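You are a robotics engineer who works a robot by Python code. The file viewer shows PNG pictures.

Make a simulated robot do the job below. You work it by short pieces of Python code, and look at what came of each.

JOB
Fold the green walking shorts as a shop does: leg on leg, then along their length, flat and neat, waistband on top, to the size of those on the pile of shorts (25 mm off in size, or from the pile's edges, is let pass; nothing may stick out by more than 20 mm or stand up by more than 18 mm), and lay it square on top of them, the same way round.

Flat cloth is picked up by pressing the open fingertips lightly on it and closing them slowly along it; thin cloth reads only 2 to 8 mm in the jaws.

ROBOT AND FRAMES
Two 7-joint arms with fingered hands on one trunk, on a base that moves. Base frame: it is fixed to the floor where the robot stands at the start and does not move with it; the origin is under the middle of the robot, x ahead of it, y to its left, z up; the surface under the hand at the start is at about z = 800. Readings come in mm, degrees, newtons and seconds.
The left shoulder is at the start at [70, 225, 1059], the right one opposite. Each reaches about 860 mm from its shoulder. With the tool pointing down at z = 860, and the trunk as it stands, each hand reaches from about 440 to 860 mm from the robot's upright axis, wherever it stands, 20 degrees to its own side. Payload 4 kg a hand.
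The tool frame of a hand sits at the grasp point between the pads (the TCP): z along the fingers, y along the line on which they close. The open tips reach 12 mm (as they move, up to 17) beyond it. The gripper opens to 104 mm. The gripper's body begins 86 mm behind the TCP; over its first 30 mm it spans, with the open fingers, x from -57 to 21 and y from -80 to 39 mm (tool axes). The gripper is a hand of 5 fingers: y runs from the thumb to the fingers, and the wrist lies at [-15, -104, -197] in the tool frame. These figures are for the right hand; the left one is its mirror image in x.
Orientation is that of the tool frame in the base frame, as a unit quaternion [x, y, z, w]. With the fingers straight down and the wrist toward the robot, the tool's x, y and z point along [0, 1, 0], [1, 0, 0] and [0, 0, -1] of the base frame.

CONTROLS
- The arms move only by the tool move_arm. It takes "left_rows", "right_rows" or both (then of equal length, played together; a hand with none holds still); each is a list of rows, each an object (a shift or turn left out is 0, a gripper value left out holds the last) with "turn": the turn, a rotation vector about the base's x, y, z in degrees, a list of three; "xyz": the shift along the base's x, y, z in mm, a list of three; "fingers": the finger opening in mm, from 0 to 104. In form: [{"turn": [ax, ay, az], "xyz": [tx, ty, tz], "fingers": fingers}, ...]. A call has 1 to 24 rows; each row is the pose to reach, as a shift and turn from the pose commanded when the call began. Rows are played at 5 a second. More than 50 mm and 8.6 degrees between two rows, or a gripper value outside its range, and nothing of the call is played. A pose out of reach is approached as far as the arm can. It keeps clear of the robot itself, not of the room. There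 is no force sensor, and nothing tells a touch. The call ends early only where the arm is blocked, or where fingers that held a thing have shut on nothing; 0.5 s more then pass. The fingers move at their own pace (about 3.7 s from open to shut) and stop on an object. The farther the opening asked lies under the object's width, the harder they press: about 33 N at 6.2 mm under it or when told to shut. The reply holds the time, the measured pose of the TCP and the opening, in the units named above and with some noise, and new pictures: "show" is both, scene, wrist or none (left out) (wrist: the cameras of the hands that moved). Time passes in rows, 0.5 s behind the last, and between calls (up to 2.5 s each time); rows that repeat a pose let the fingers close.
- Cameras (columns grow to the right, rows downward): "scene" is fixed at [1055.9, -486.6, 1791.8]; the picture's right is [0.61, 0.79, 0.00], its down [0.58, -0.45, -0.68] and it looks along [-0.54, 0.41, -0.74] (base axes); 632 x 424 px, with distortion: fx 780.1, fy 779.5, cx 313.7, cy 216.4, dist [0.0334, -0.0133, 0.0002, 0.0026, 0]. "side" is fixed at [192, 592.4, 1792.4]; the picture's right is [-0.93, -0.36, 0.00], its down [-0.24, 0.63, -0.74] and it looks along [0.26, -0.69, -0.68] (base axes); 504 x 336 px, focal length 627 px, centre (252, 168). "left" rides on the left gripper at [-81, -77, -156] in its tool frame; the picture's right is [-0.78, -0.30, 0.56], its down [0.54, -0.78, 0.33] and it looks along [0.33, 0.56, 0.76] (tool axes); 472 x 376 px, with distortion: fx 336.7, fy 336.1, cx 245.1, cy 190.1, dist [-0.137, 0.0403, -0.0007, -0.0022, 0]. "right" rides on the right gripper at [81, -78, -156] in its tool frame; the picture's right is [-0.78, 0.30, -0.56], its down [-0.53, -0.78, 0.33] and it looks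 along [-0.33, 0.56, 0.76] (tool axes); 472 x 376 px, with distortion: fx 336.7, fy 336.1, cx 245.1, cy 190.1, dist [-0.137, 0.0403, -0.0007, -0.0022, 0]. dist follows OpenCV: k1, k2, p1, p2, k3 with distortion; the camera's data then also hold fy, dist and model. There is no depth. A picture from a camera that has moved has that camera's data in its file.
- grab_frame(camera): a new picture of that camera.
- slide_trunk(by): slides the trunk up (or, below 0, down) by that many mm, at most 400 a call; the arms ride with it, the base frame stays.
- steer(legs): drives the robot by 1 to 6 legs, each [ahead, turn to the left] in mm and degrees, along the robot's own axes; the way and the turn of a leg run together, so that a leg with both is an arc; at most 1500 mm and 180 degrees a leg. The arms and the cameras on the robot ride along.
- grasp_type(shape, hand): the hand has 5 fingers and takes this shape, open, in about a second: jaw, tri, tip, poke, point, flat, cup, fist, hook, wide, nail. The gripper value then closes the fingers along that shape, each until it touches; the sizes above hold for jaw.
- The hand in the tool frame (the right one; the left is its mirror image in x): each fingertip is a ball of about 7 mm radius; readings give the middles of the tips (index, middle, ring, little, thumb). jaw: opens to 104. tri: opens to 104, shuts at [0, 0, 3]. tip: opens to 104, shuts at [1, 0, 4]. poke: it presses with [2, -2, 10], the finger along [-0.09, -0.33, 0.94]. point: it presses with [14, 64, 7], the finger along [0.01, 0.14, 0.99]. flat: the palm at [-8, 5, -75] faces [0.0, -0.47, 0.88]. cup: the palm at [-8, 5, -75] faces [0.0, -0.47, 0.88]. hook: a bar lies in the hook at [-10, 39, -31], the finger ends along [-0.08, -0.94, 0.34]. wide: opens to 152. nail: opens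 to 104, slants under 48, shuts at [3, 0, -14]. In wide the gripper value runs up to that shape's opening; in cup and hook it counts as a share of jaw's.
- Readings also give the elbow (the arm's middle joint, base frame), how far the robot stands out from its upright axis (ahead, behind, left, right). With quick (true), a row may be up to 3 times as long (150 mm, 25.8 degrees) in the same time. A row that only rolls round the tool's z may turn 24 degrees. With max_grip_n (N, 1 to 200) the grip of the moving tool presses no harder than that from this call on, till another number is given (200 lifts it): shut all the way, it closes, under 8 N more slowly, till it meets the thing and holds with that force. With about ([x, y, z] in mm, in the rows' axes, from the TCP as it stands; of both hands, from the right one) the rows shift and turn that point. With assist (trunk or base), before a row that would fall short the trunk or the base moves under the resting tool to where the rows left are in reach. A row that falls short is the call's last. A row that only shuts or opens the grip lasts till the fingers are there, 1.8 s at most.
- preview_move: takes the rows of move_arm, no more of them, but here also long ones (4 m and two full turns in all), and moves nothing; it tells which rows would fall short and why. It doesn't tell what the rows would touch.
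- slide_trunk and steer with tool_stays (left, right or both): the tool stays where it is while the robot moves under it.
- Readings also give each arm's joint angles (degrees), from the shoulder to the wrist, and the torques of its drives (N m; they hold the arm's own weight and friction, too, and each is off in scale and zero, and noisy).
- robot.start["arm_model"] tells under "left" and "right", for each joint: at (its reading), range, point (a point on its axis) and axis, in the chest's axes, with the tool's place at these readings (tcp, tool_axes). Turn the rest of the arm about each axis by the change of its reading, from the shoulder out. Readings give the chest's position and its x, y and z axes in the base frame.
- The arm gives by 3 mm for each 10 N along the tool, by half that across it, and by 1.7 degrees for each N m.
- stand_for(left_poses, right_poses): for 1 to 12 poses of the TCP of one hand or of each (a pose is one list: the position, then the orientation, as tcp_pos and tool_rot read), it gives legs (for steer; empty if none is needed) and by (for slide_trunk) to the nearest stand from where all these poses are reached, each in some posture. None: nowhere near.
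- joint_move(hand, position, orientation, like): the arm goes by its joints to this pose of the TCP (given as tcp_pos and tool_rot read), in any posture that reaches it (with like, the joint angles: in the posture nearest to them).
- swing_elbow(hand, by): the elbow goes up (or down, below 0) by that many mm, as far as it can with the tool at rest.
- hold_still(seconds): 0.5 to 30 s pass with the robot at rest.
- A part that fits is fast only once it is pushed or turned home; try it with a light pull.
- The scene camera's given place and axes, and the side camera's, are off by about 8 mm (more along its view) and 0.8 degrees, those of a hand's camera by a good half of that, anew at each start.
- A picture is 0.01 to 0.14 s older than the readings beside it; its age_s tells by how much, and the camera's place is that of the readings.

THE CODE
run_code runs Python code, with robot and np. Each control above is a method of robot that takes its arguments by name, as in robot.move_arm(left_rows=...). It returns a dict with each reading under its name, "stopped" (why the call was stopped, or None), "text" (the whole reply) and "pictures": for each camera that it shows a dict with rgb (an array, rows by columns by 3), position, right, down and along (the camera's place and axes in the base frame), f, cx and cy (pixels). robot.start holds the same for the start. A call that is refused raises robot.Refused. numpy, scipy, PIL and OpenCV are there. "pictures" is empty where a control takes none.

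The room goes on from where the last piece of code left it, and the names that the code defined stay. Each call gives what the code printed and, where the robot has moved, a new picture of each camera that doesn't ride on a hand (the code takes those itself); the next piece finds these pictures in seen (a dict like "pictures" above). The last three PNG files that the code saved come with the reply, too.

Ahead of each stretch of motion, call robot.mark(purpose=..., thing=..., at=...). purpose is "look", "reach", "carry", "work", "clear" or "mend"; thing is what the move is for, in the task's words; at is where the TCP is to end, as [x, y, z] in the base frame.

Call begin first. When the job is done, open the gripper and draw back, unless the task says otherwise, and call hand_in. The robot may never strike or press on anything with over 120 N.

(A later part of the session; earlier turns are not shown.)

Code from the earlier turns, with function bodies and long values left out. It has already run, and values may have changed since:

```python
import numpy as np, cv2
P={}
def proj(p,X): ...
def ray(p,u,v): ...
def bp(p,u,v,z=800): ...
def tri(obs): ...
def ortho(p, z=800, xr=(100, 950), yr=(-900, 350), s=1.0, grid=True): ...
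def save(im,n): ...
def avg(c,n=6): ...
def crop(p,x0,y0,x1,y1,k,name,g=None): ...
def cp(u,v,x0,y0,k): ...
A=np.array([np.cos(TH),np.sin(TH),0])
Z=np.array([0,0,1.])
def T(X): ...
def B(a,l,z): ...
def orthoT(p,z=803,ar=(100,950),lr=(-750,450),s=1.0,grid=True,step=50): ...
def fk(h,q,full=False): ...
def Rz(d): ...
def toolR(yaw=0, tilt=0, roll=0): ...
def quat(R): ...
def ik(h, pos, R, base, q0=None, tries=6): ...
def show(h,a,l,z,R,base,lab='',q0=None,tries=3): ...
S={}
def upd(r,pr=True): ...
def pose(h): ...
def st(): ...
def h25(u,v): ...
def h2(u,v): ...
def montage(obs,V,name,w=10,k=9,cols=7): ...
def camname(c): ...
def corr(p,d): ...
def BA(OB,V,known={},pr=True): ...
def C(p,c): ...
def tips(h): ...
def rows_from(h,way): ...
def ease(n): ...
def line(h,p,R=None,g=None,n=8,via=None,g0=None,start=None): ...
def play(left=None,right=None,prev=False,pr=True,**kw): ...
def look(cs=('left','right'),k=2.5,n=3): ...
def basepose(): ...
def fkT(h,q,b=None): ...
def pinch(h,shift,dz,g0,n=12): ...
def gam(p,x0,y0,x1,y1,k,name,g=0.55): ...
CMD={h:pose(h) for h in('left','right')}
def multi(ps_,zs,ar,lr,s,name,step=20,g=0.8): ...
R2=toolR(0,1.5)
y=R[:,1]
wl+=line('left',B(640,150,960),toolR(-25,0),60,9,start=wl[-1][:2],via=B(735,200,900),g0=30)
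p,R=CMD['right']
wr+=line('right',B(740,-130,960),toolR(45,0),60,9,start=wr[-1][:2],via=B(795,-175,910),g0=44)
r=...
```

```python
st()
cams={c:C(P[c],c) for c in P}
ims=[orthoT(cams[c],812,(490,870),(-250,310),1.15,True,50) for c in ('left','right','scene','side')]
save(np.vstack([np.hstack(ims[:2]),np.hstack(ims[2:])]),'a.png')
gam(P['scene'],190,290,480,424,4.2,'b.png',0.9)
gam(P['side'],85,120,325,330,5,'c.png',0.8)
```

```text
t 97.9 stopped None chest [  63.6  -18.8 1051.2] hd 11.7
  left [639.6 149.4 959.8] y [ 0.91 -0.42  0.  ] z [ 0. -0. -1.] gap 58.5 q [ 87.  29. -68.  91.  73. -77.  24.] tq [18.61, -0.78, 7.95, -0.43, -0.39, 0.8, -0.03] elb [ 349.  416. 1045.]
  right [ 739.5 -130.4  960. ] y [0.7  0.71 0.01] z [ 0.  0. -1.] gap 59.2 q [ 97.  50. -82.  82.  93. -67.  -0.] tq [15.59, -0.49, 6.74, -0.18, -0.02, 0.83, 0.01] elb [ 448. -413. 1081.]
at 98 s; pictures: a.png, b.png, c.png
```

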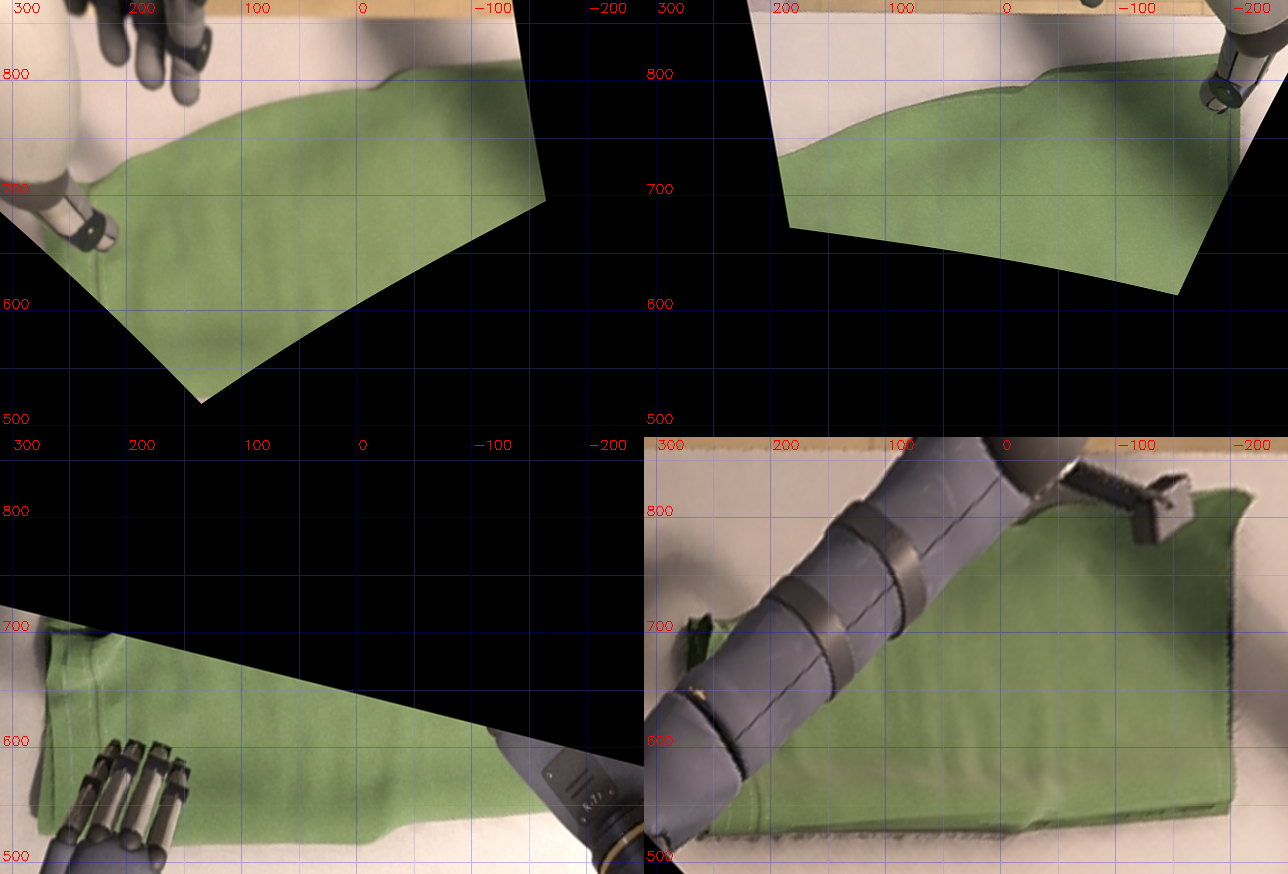

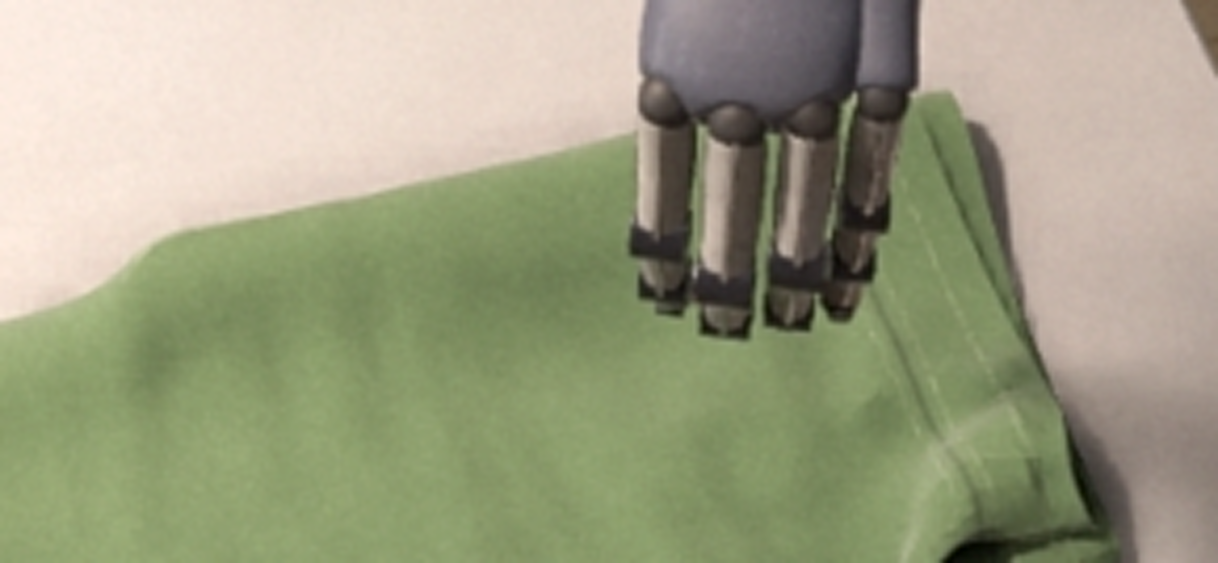

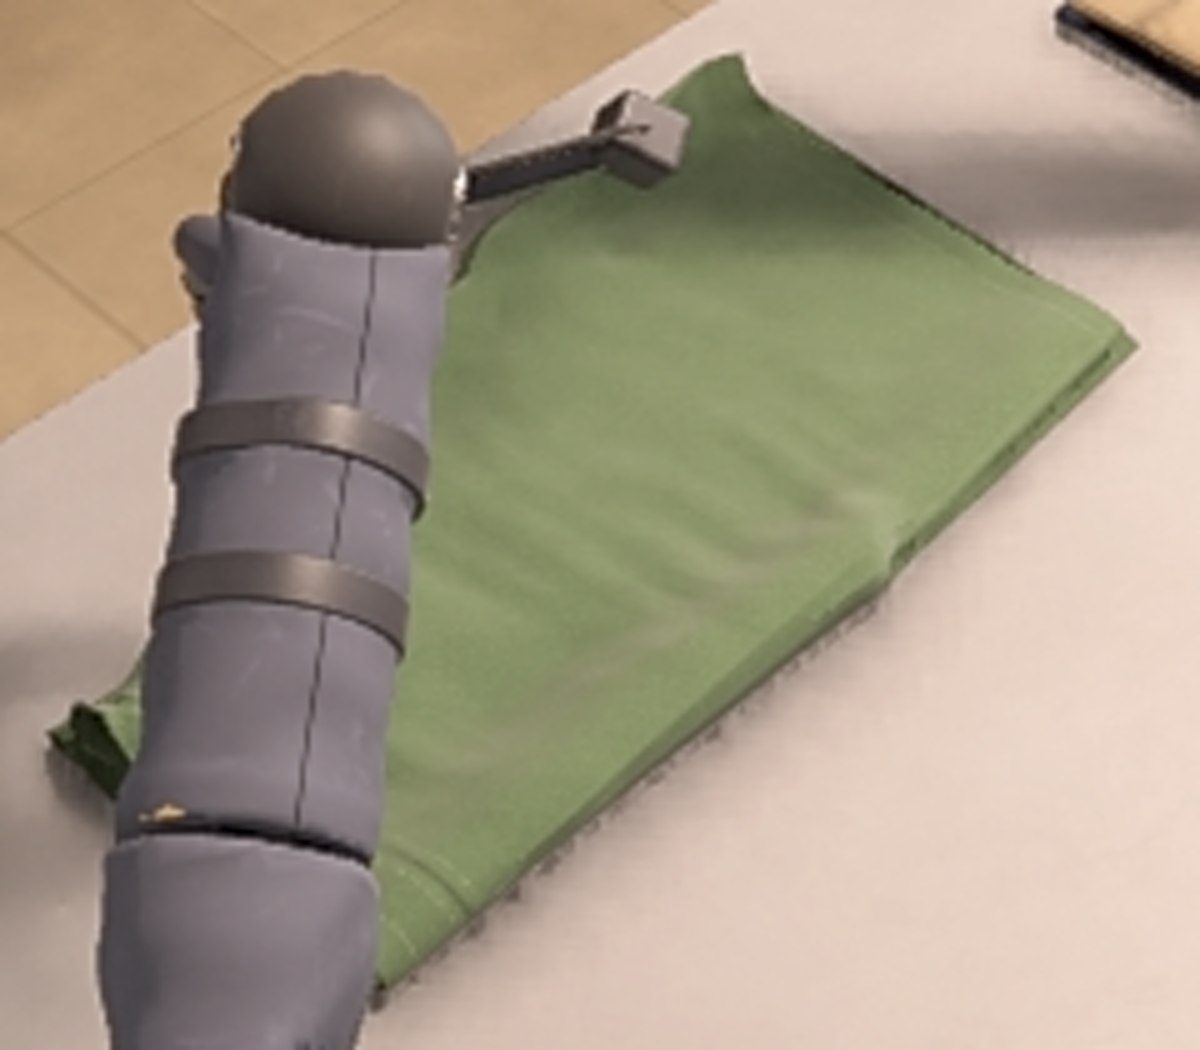

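```python
robot.mark(purpose='reach',thing='green walking shorts, line of the second fold',at=[float(v) for v in B(548,5,816)])
Rl=toolR(-90,1.5); Rr=toolR(90,0,-5)
wl=line('left',B(548,5,840),Rl,70,11,via=B(560,30,950),g0=60)
wl+=line('left',B(548,5,816),Rl,70,4,start=wl[-1][:2])
wr=line('right',B(750,0,905),Rr,80,15,g0=60)
r=play(wl,wr,prev=True)
if 'every row' in r['text']:
    r=play(wl,wr); print(S['left_fingertips']); look(n=1)
```

```text
every row is in reach
left fingertips at the last pose, as now bent (base frame): [[486.0, -241.0, 813.0], [502.0, -248.0, 813.0], [517.0, -256.0, 816.0], [531.0, -263.0, 829.0], [522.0, -175.0, 812.0]]
right fingertips at the last pose, as now bent (base frame): [[700.0, -257.0, 901.0], [715.0, -263.0, 902.0], [731.0, -270.0, 908.0], [745.0, -272.0, 921.0], [676.0, -327.0, 902.0]]
t 101.4 stopped None chest [  63.4  -18.7 1053.2] hd 11.7
  left [547.9   5.  816.2] y [ 0.   -1.    0.02] z [-0.   -0.02 -1.  ] gap 68.5 q [ 70.  16. -70.  88.  92. -72. -37.] tq [17.87, -0.89, 7.23, 1.71, 0.21, 0.61, 0.0] elb [370. 349. 949.]
  right [7.499e+02 3.000e-01 9.053e+02] y [-0.  1.  0.] z [ 0.08  0.01 -1.  ] gap 80.7 q [ 89.  26. -76.  55. 107. -73. -53.] tq [20.12, 0.65, 5.62, 1.18, 0.4, 0.6, 0.05] elb [ 502. -288. 1051.]
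[[-6.1, 42.2, 4.0], [11.7, 42.4, 3.5], [27.6, 41.7, 1.2], [42.4, 42.1, -12.4], [0.1, -42.6, 2.7]]
at 101 s; pictures: scene, side, a.png, b.png
```

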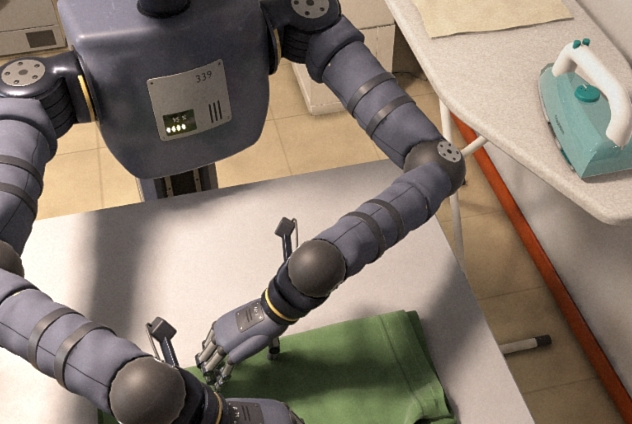

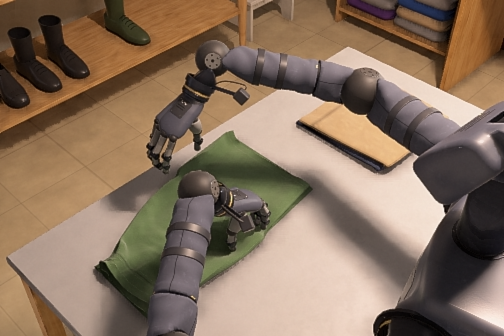

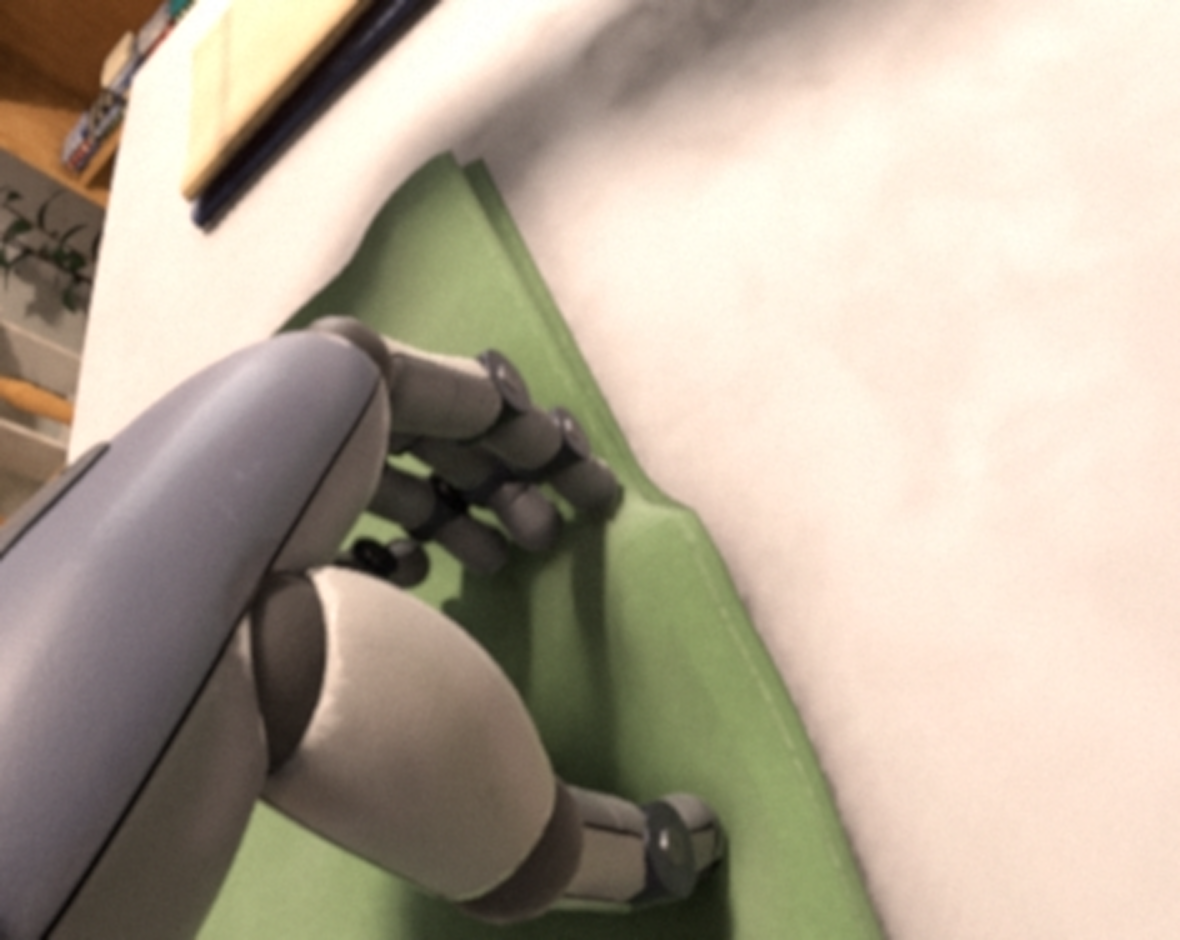

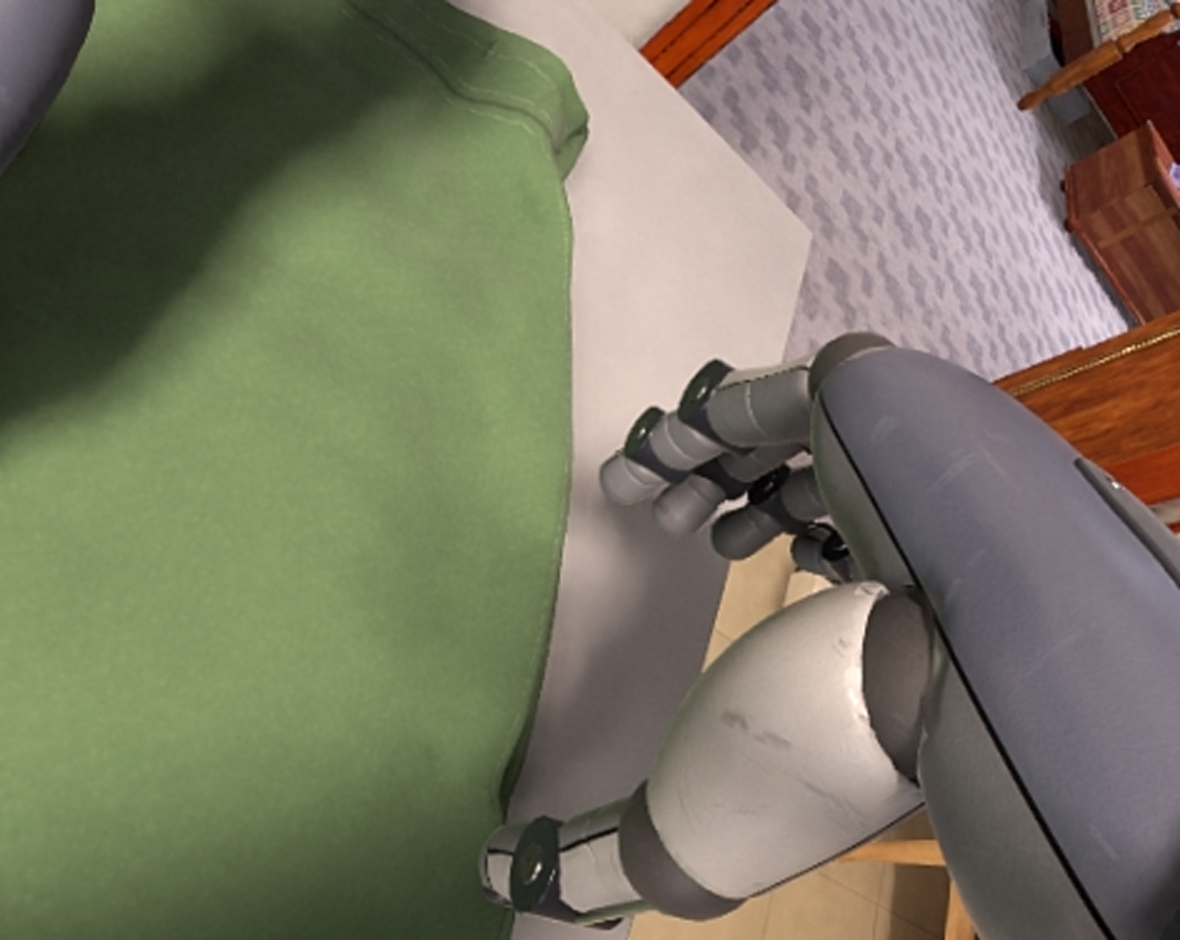

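```python
robot.mark(purpose='work',thing='green walking shorts, pinch the fold line',at=[float(v) for v in B(548,5,814)])
w=pinch('left',0*A,-2,70,15); w+=[w[-1]]
r=play(left=w); print(S['left_fingertips']); look(n=1); save(orthoT(C(P['side'],'side'),808,(400,900),(-350,400),1.6),'c.png')
```

```text
t 107.1 stopped None chest [  62.9  -18.8 1053.2] hd 11.7
  left [547.8   3.6 817. ] y [ 0.   -1.    0.03] z [ 0.   -0.03 -1.  ] gap 3.0 q [ 70.  16. -70.  88.  92. -72. -37.] tq [15.56, -0.45, 5.67, 0.96, -0.19, 0.14, -0.05] elb [370. 349. 948.]
  right [ 7.496e+02 -2.000e-01  9.056e+02] y [-0.  1.  0.] z [ 0.08  0.   -1.  ] gap 80.7 q [ 89.  26. -76.  56. 107. -73. -53.] tq [19.88, 0.32, 5.86, 0.93, 0.44, 0.54, 0.06] elb [ 502. -288. 1051.]
[[-6.9, 10.4, 3.6], [12.2, 11.7, 3.9], [28.2, 6.3, 0.8], [43.1, 5.7, -11.5], [2.1, 4.5, -2.4]]
at 107 s; pictures: scene, side, a.png, b.png, c.png
```

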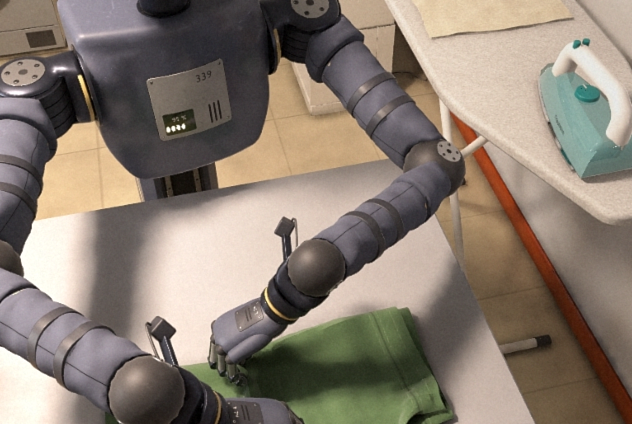

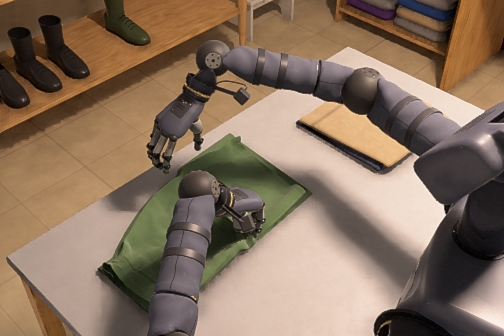

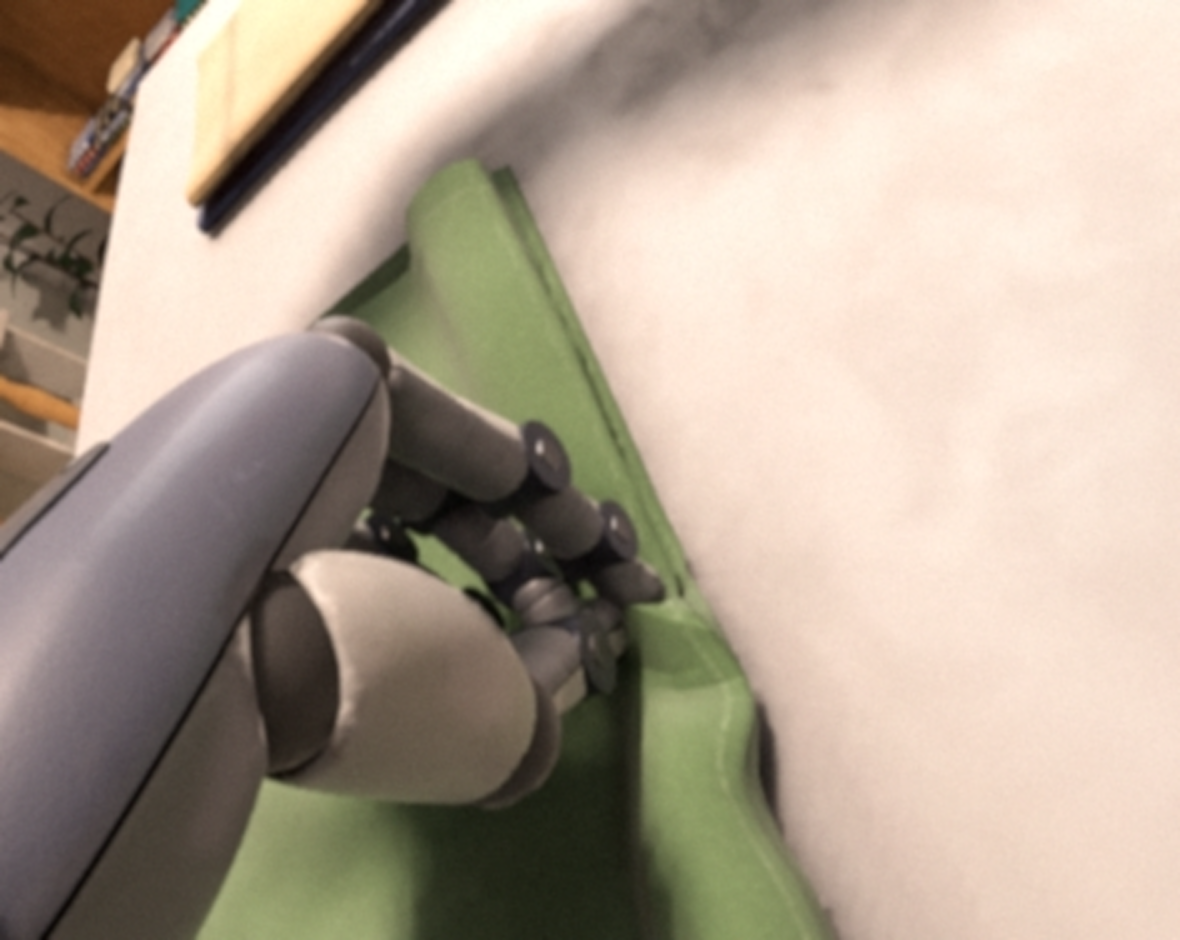

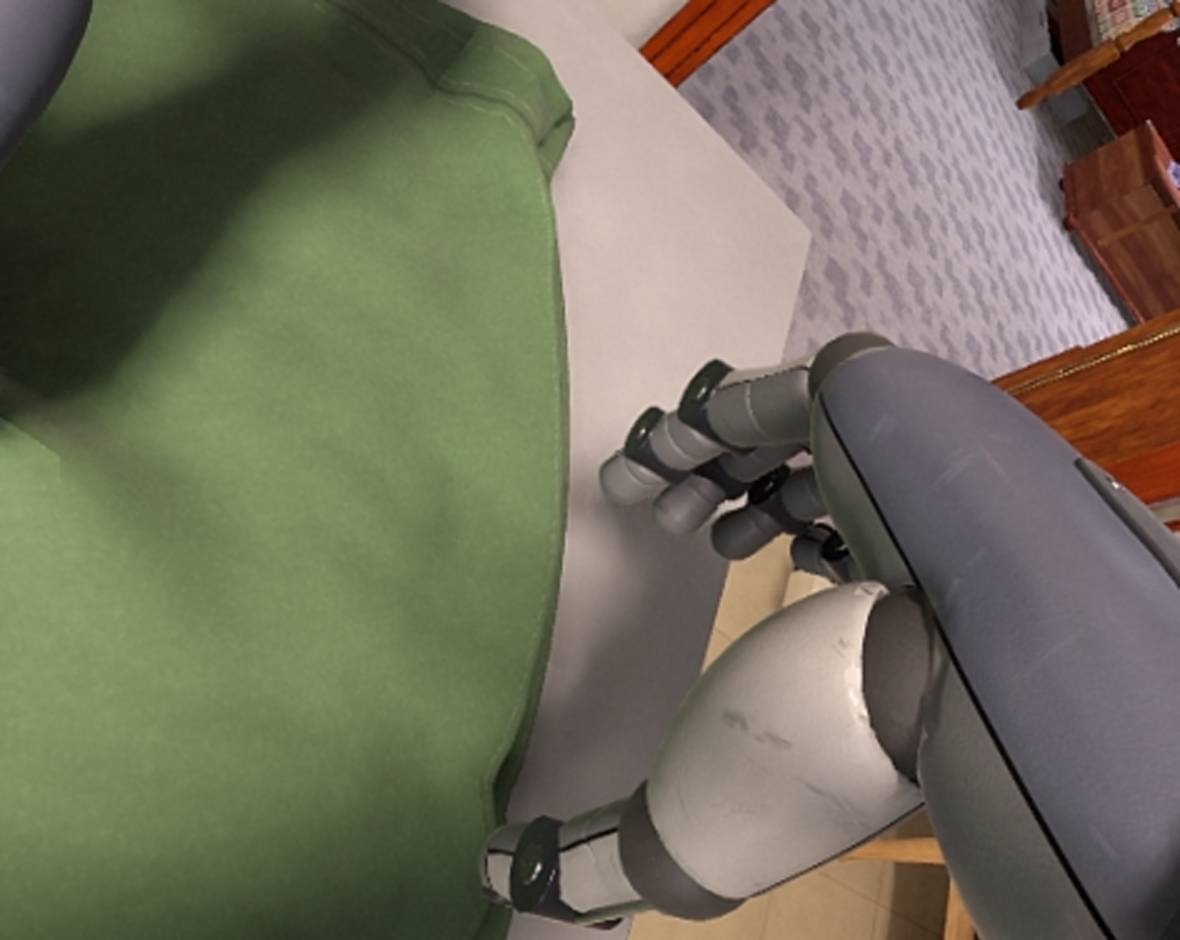

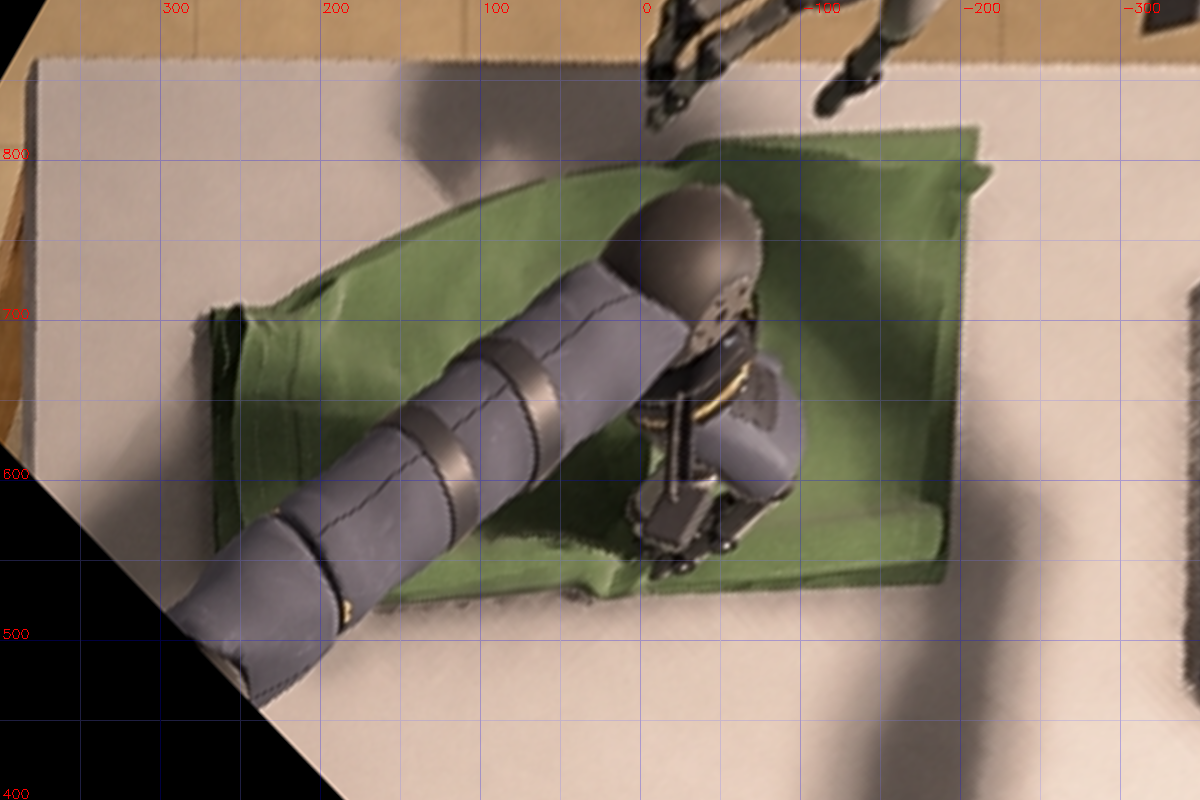

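```python
robot.mark(purpose='work',thing='green walking shorts, raise the fold line',at=[float(v) for v in B(553,5,885)])
r=play(left=line('left',B(553,5,885),toolR(-90,0),None,7)); print(S['left_fingertips']); look(n=1); gam(P['side'],85,120,325,330,5,'c.png',0.8)
```

```text
t 109.0 stopped None chest [  63.8  -18.9 1051.9] hd 11.7
  left [553.7   4.7 884.6] y [ 0. -1. -0.] z [ 0.01  0.   -1.  ] gap 2.6 q [ 78.  14. -68.  86.  96. -77. -33.] tq [19.0, -1.17, 8.31, 1.82, 0.54, 0.68, 0.08] elb [386. 343. 991.]
  right [ 7.503e+02 -1.000e-01  9.051e+02] y [-0.  1.  0.] z [ 0.08  0.   -1.  ] gap 80.7 q [ 89.  26. -76.  56. 107. -73. -53.] tq [19.86, 0.15, 5.68, 1.37, 0.41, 0.49, -0.03] elb [ 502. -288. 1050.]
[[-7.4, 8.3, 4.3], [12.3, 11.2, 4.3], [27.9, 5.4, 0.2], [42.1, 5.3, -11.7], [2.1, 4.5, -2.4]]
at 109 s; pictures: scene, side, a.png, b.png, c.png
```

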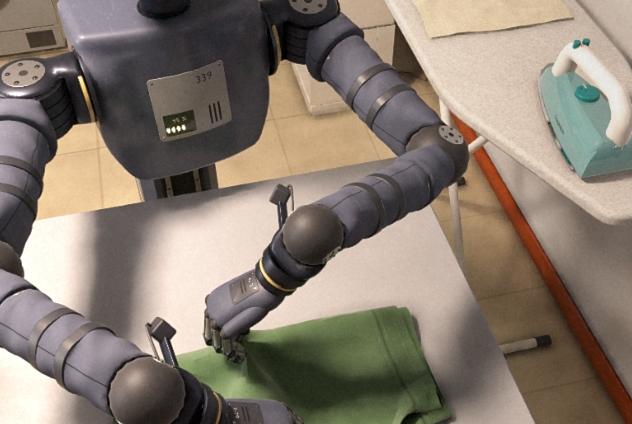

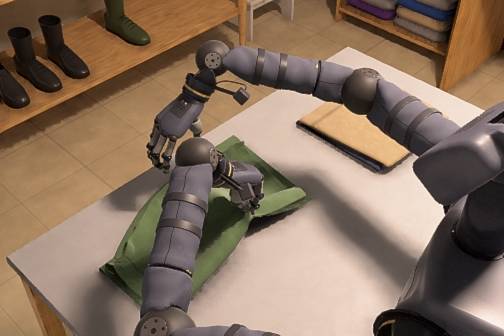

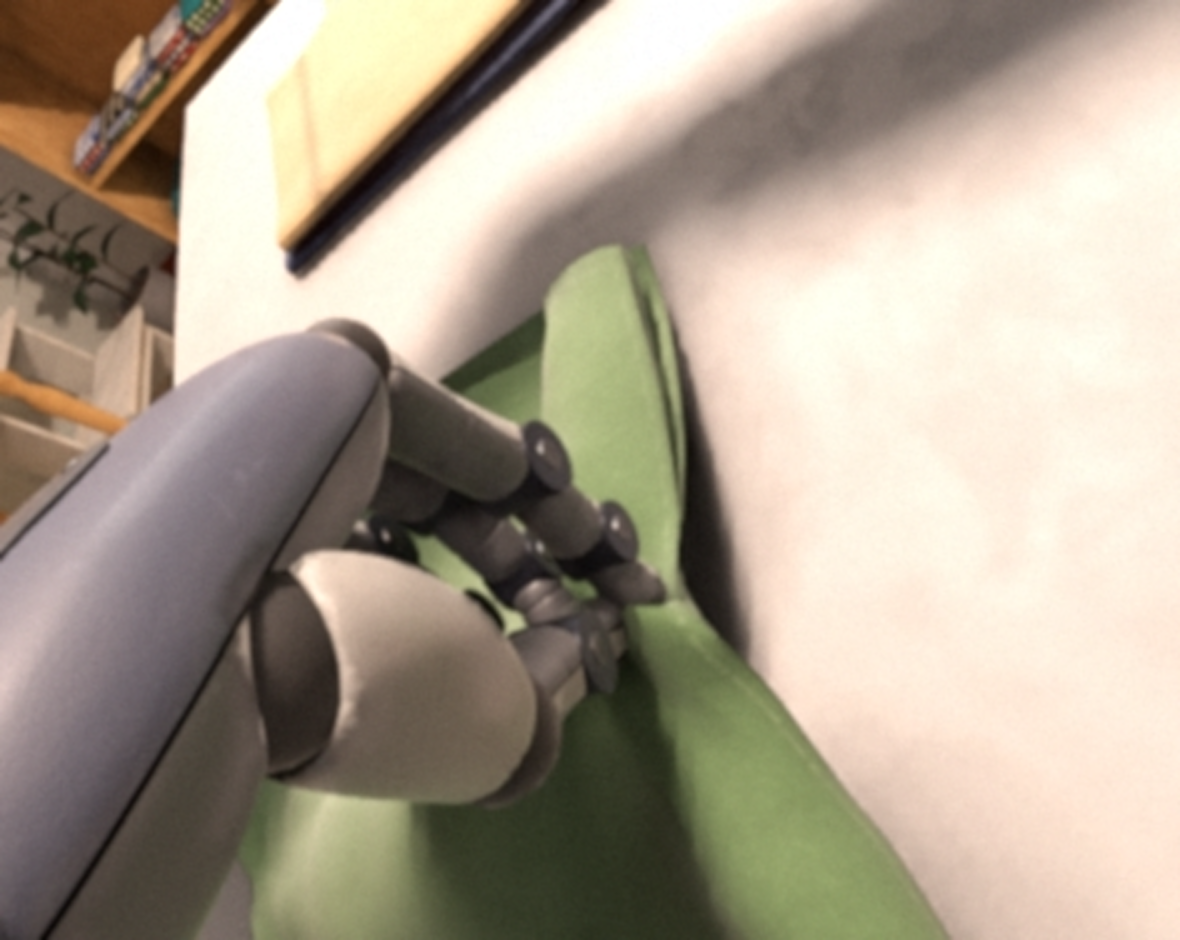

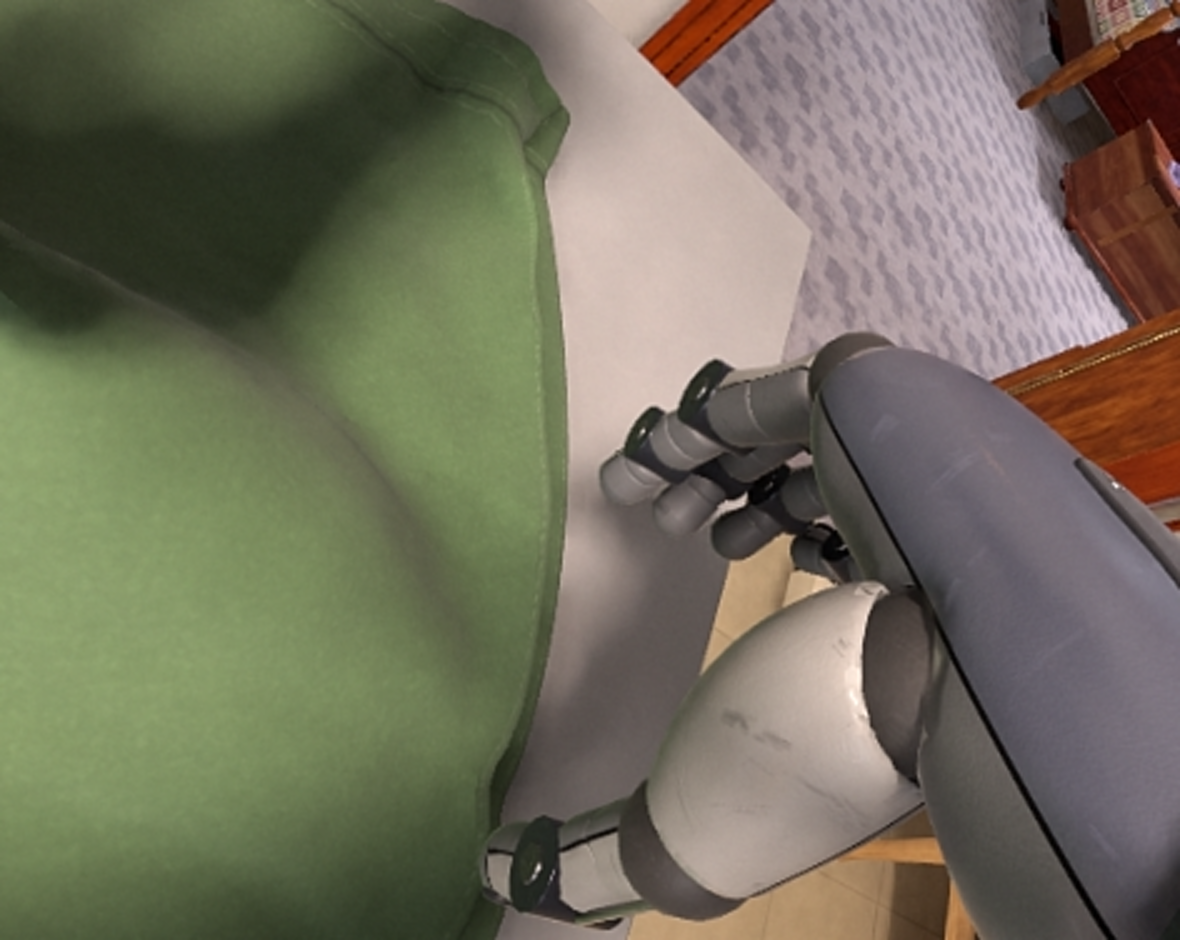

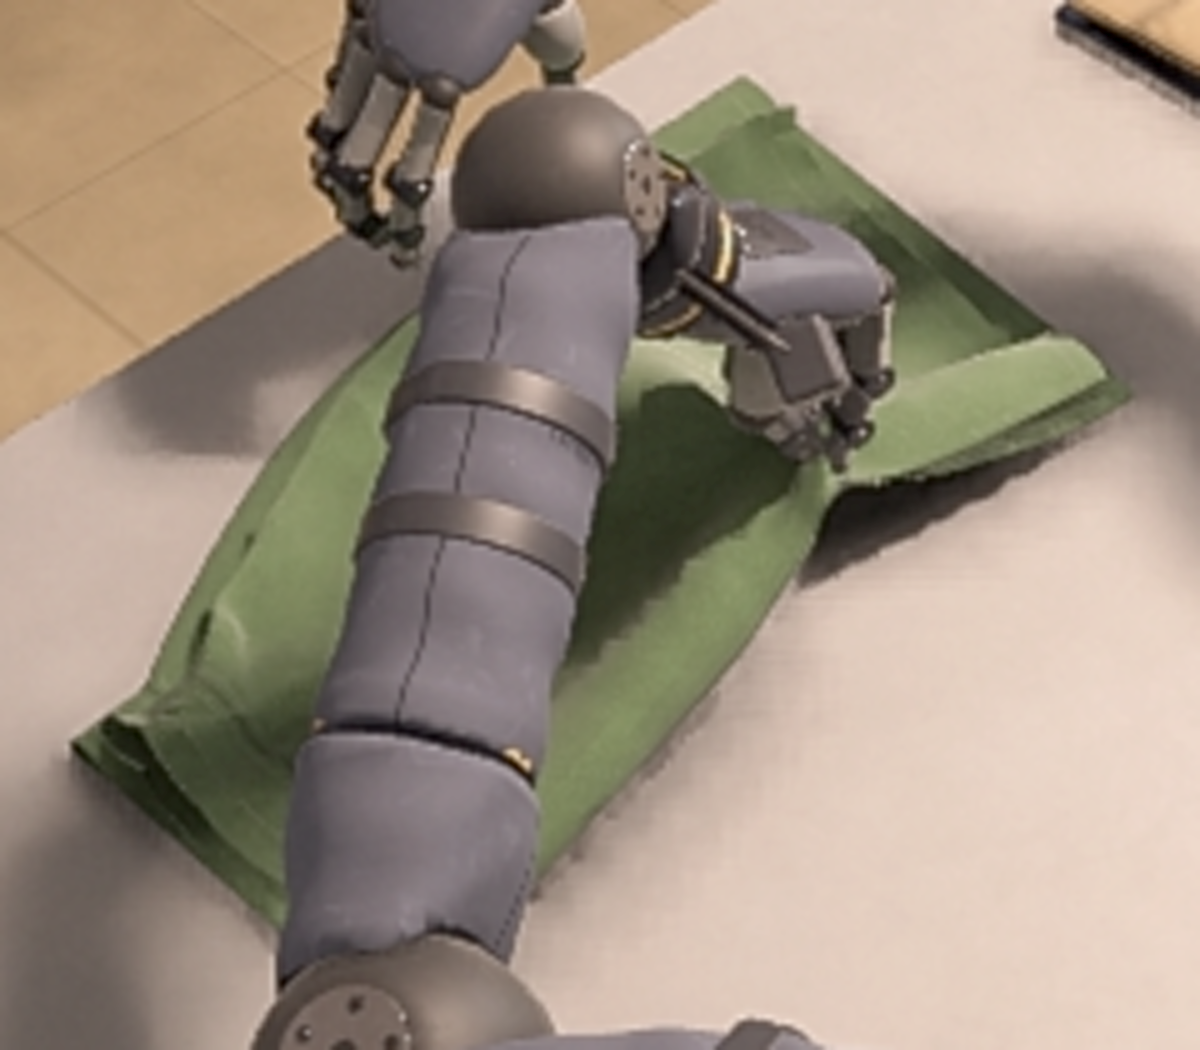

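```python
P['right']=avg('right',4)
cams={c:C(P[c],c) for c in P}
a=orthoT(cams['right'],804,(730,830),(-80,120),6,True,10); b=orthoT(cams['right'],812,(730,830),(-80,120),6,True,10)
save((255*(np.vstack([a,b])/255.)**0.8).astype(np.uint8),'a.png')
save(orthoT(cams['side'],808,(400,900),(-350,400),1.6),'c.png')
```

```text
at 109 s; pictures: a.png, c.png
```

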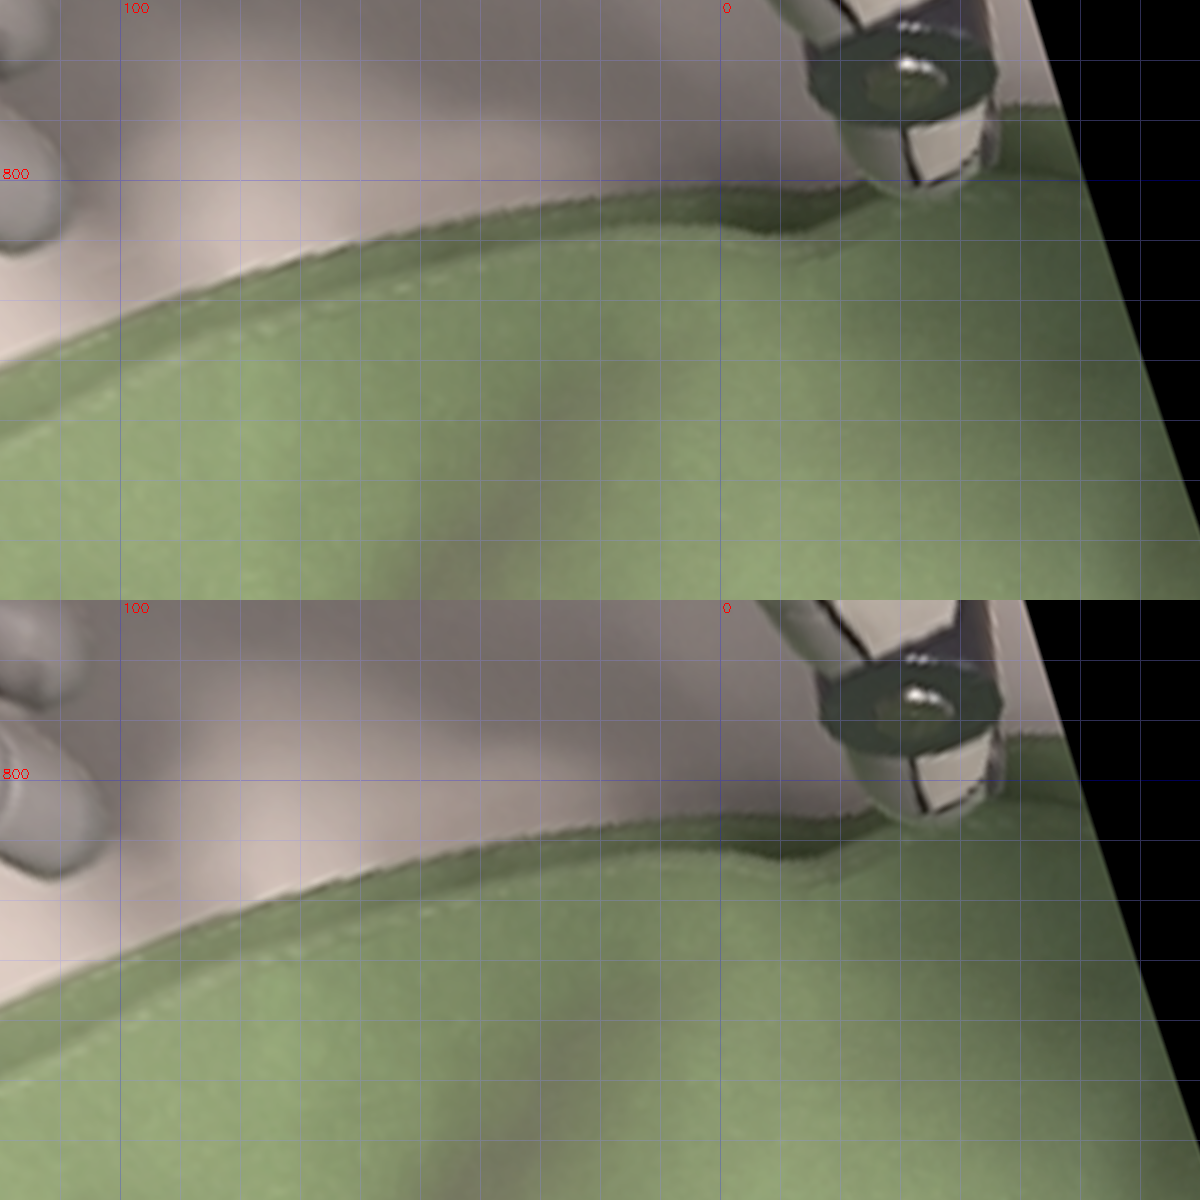

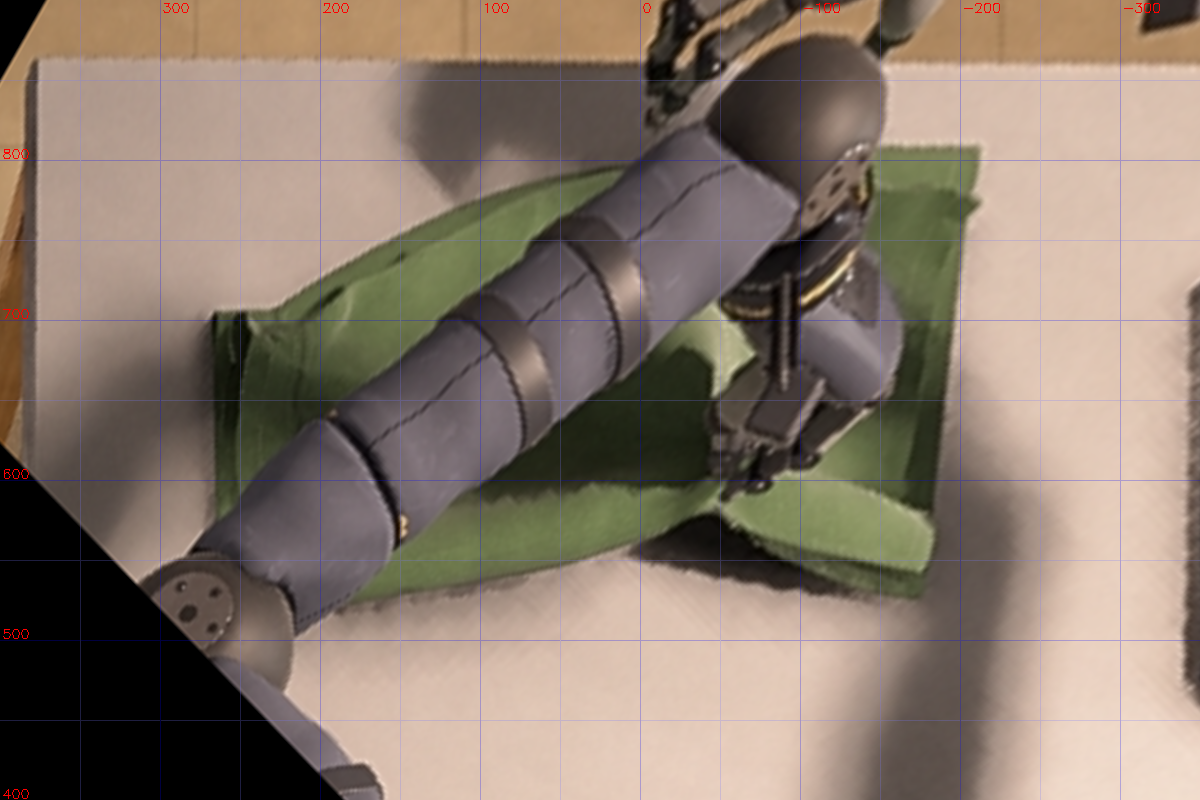

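```python
def edge_pose(anchor,yaw,g,zf,zth):
    # thumb centre stays at anchor (table a,l) height zth; finger centres at height zf
    th=np.array([0,-(g/2+7.5),3.2]); fi=np.array([0,g/2+7,4.1]); s=np.linalg.norm(fi-th)
    t=-np.degrees(np.arcsin(np.clip((zth-zf-0.9)/s,-.3,.3)))
    R=toolR(yaw,t); return B(anchor[0],anchor[1],zth)-R@th,R,g
robot.mark(purpose='reach',thing='green walking shorts, outer edge at the fold line',at=[float(v) for v in B(778,9,814)])
p,R,g=edge_pose((747,-2),20,53,807.3,811.5); print(T(p))
wr=line('right',p+Z*22,R,53,13,via=B(772,5,900),g0=80)
wr+=line('right',p,R,53,4,start=wr[-1][:2])
r=play(right=wr,prev=True)
if 'every row' in r['text']:
    r=play(right=wr); print(np.round([T(t) for t in tips('right')],1)); look(('right',),n=1)
```

```text
[779.058348     9.66828443 813.03409971]
every row is in reach
right fingertips at the last pose, as now bent (base frame): [[767.0, -292.0, 807.0], [767.0, -309.0, 807.0], [768.0, -325.0, 811.0], [766.0, -341.0, 825.0], [673.0, -293.0, 812.0]]
t 112.8 stopped None chest [  63.5  -18.7 1052.4] hd 11.7
  left [553.6   5.  884.5] y [ 0. -1. -0.] z [ 0.01  0.   -1.  ] gap 2.6 q [ 78.  14. -68.  86.  96. -77. -33.] tq [18.6, -1.74, 8.07, 1.5, 0.55, 0.71, 0.05] elb [385. 343. 990.]
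  right [779.3   9.7 813.6] y [ 0.94  0.34 -0.05] z [-0.05 -0.02 -1.  ] gap 52.5 q [ 89.  25. -96.  68.  69. -57.  43.] tq [18.99, -0.09, 5.71, -0.52, -0.31, 0.35, -0.09] elb [ 503. -280. 1047.]
[[808.6  26.  808. ]
 [815.2  11.2 808.5]
 [822.   -3.4 811.8]
 [828.3 -18.1 823.7]
 [747.8  -2.  812.4]]
at 113 s; pictures: scene, side, a.png
```

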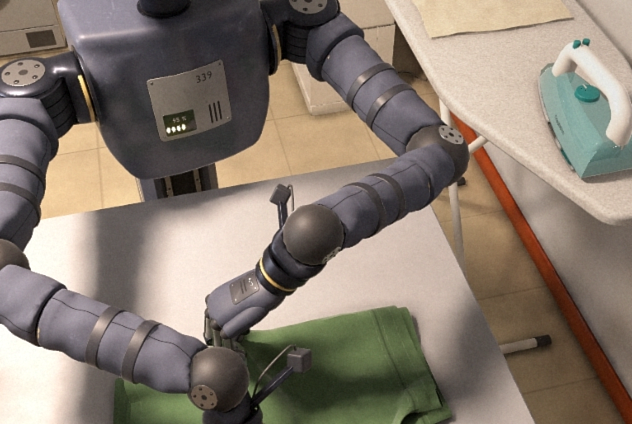

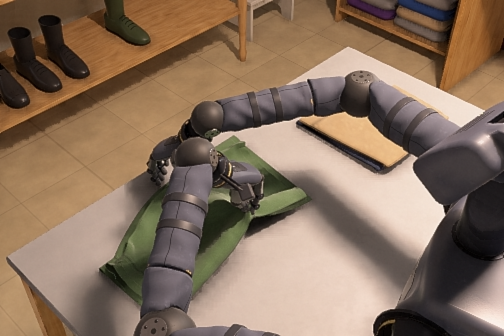

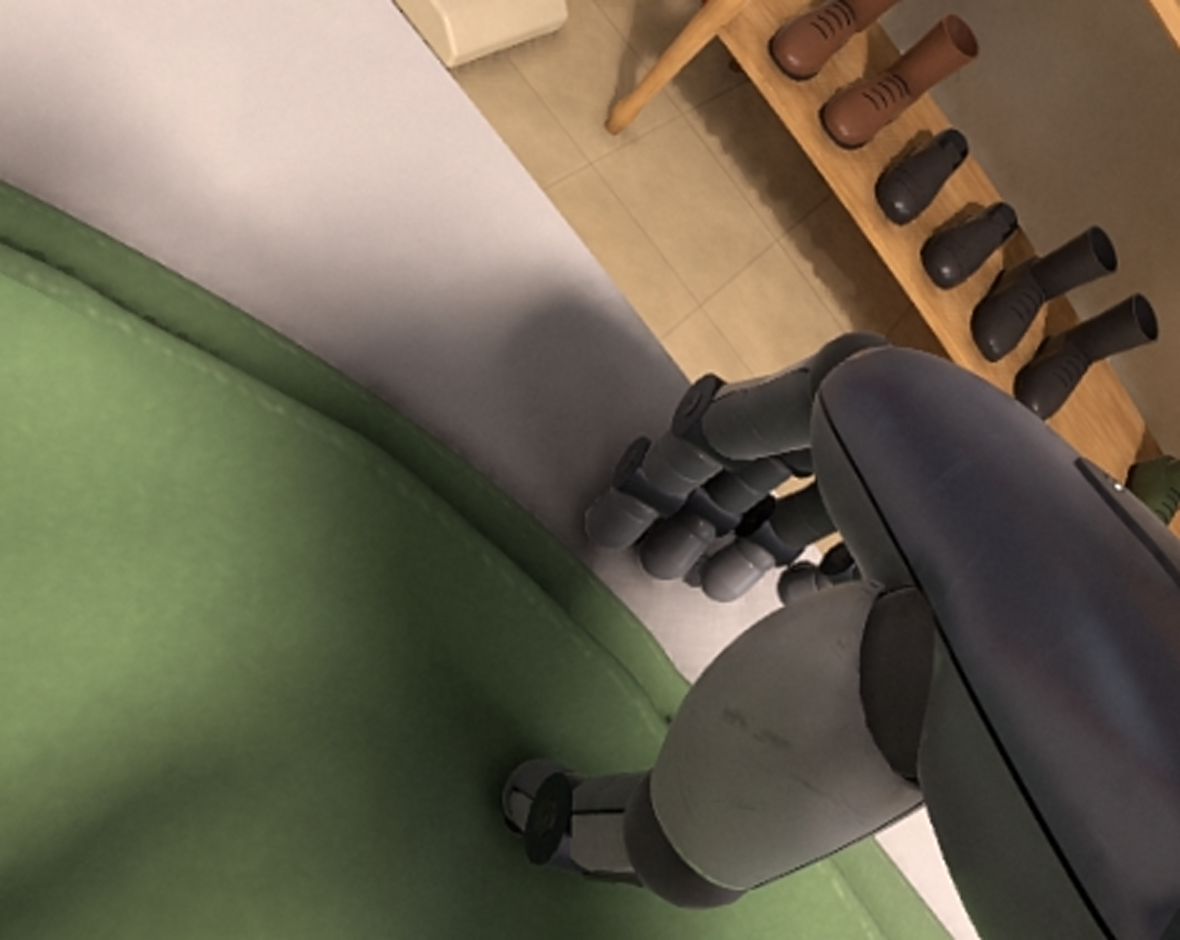

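```python
robot.mark(purpose='work',thing='green walking shorts, pinch both legs at the outer edge',at=[float(v) for v in B(752,0,812)])
wr=[edge_pose((747,-2),20,g,806.0,810.3) for g in (53,49,45,41,37,33,29,25,21)]
r=play(right=wr); print(np.round([T(t) for t in tips('right')],1)); look(('right',),n=1); gam(P['right'],100,130,340,340,5,'b.png',0.5)
```

```text
t 115.1 stopped None chest [  63.4  -18.7 1052.4] hd 11.7
  left [553.3   4.9 884.7] y [ 0. -1. -0.] z [ 0.01  0.   -1.  ] gap 2.6 q [ 78.  14. -68.  86.  96. -77. -33.] tq [18.72, -1.36, 7.97, 1.47, 0.46, 0.78, 0.04] elb [385. 343. 990.]
  right [764.4   3.9 812.7] y [ 0.94  0.34 -0.09] z [-0.08 -0.03 -1.  ] gap 16.3 q [ 90.  26. -96.  71.  70. -60.  44.] tq [18.2, 0.43, 5.28, 0.57, -0.32, 0.39, 0.02] elb [ 503. -286. 1049.]
[[775.   14.6 808.7]
 [779.   -1.6 810.7]
 [787.  -16.2 810.7]
 [795.6 -29.3 823.7]
 [767.1   6.8 816.2]]
at 115 s; pictures: scene, side, a.png, b.png
```

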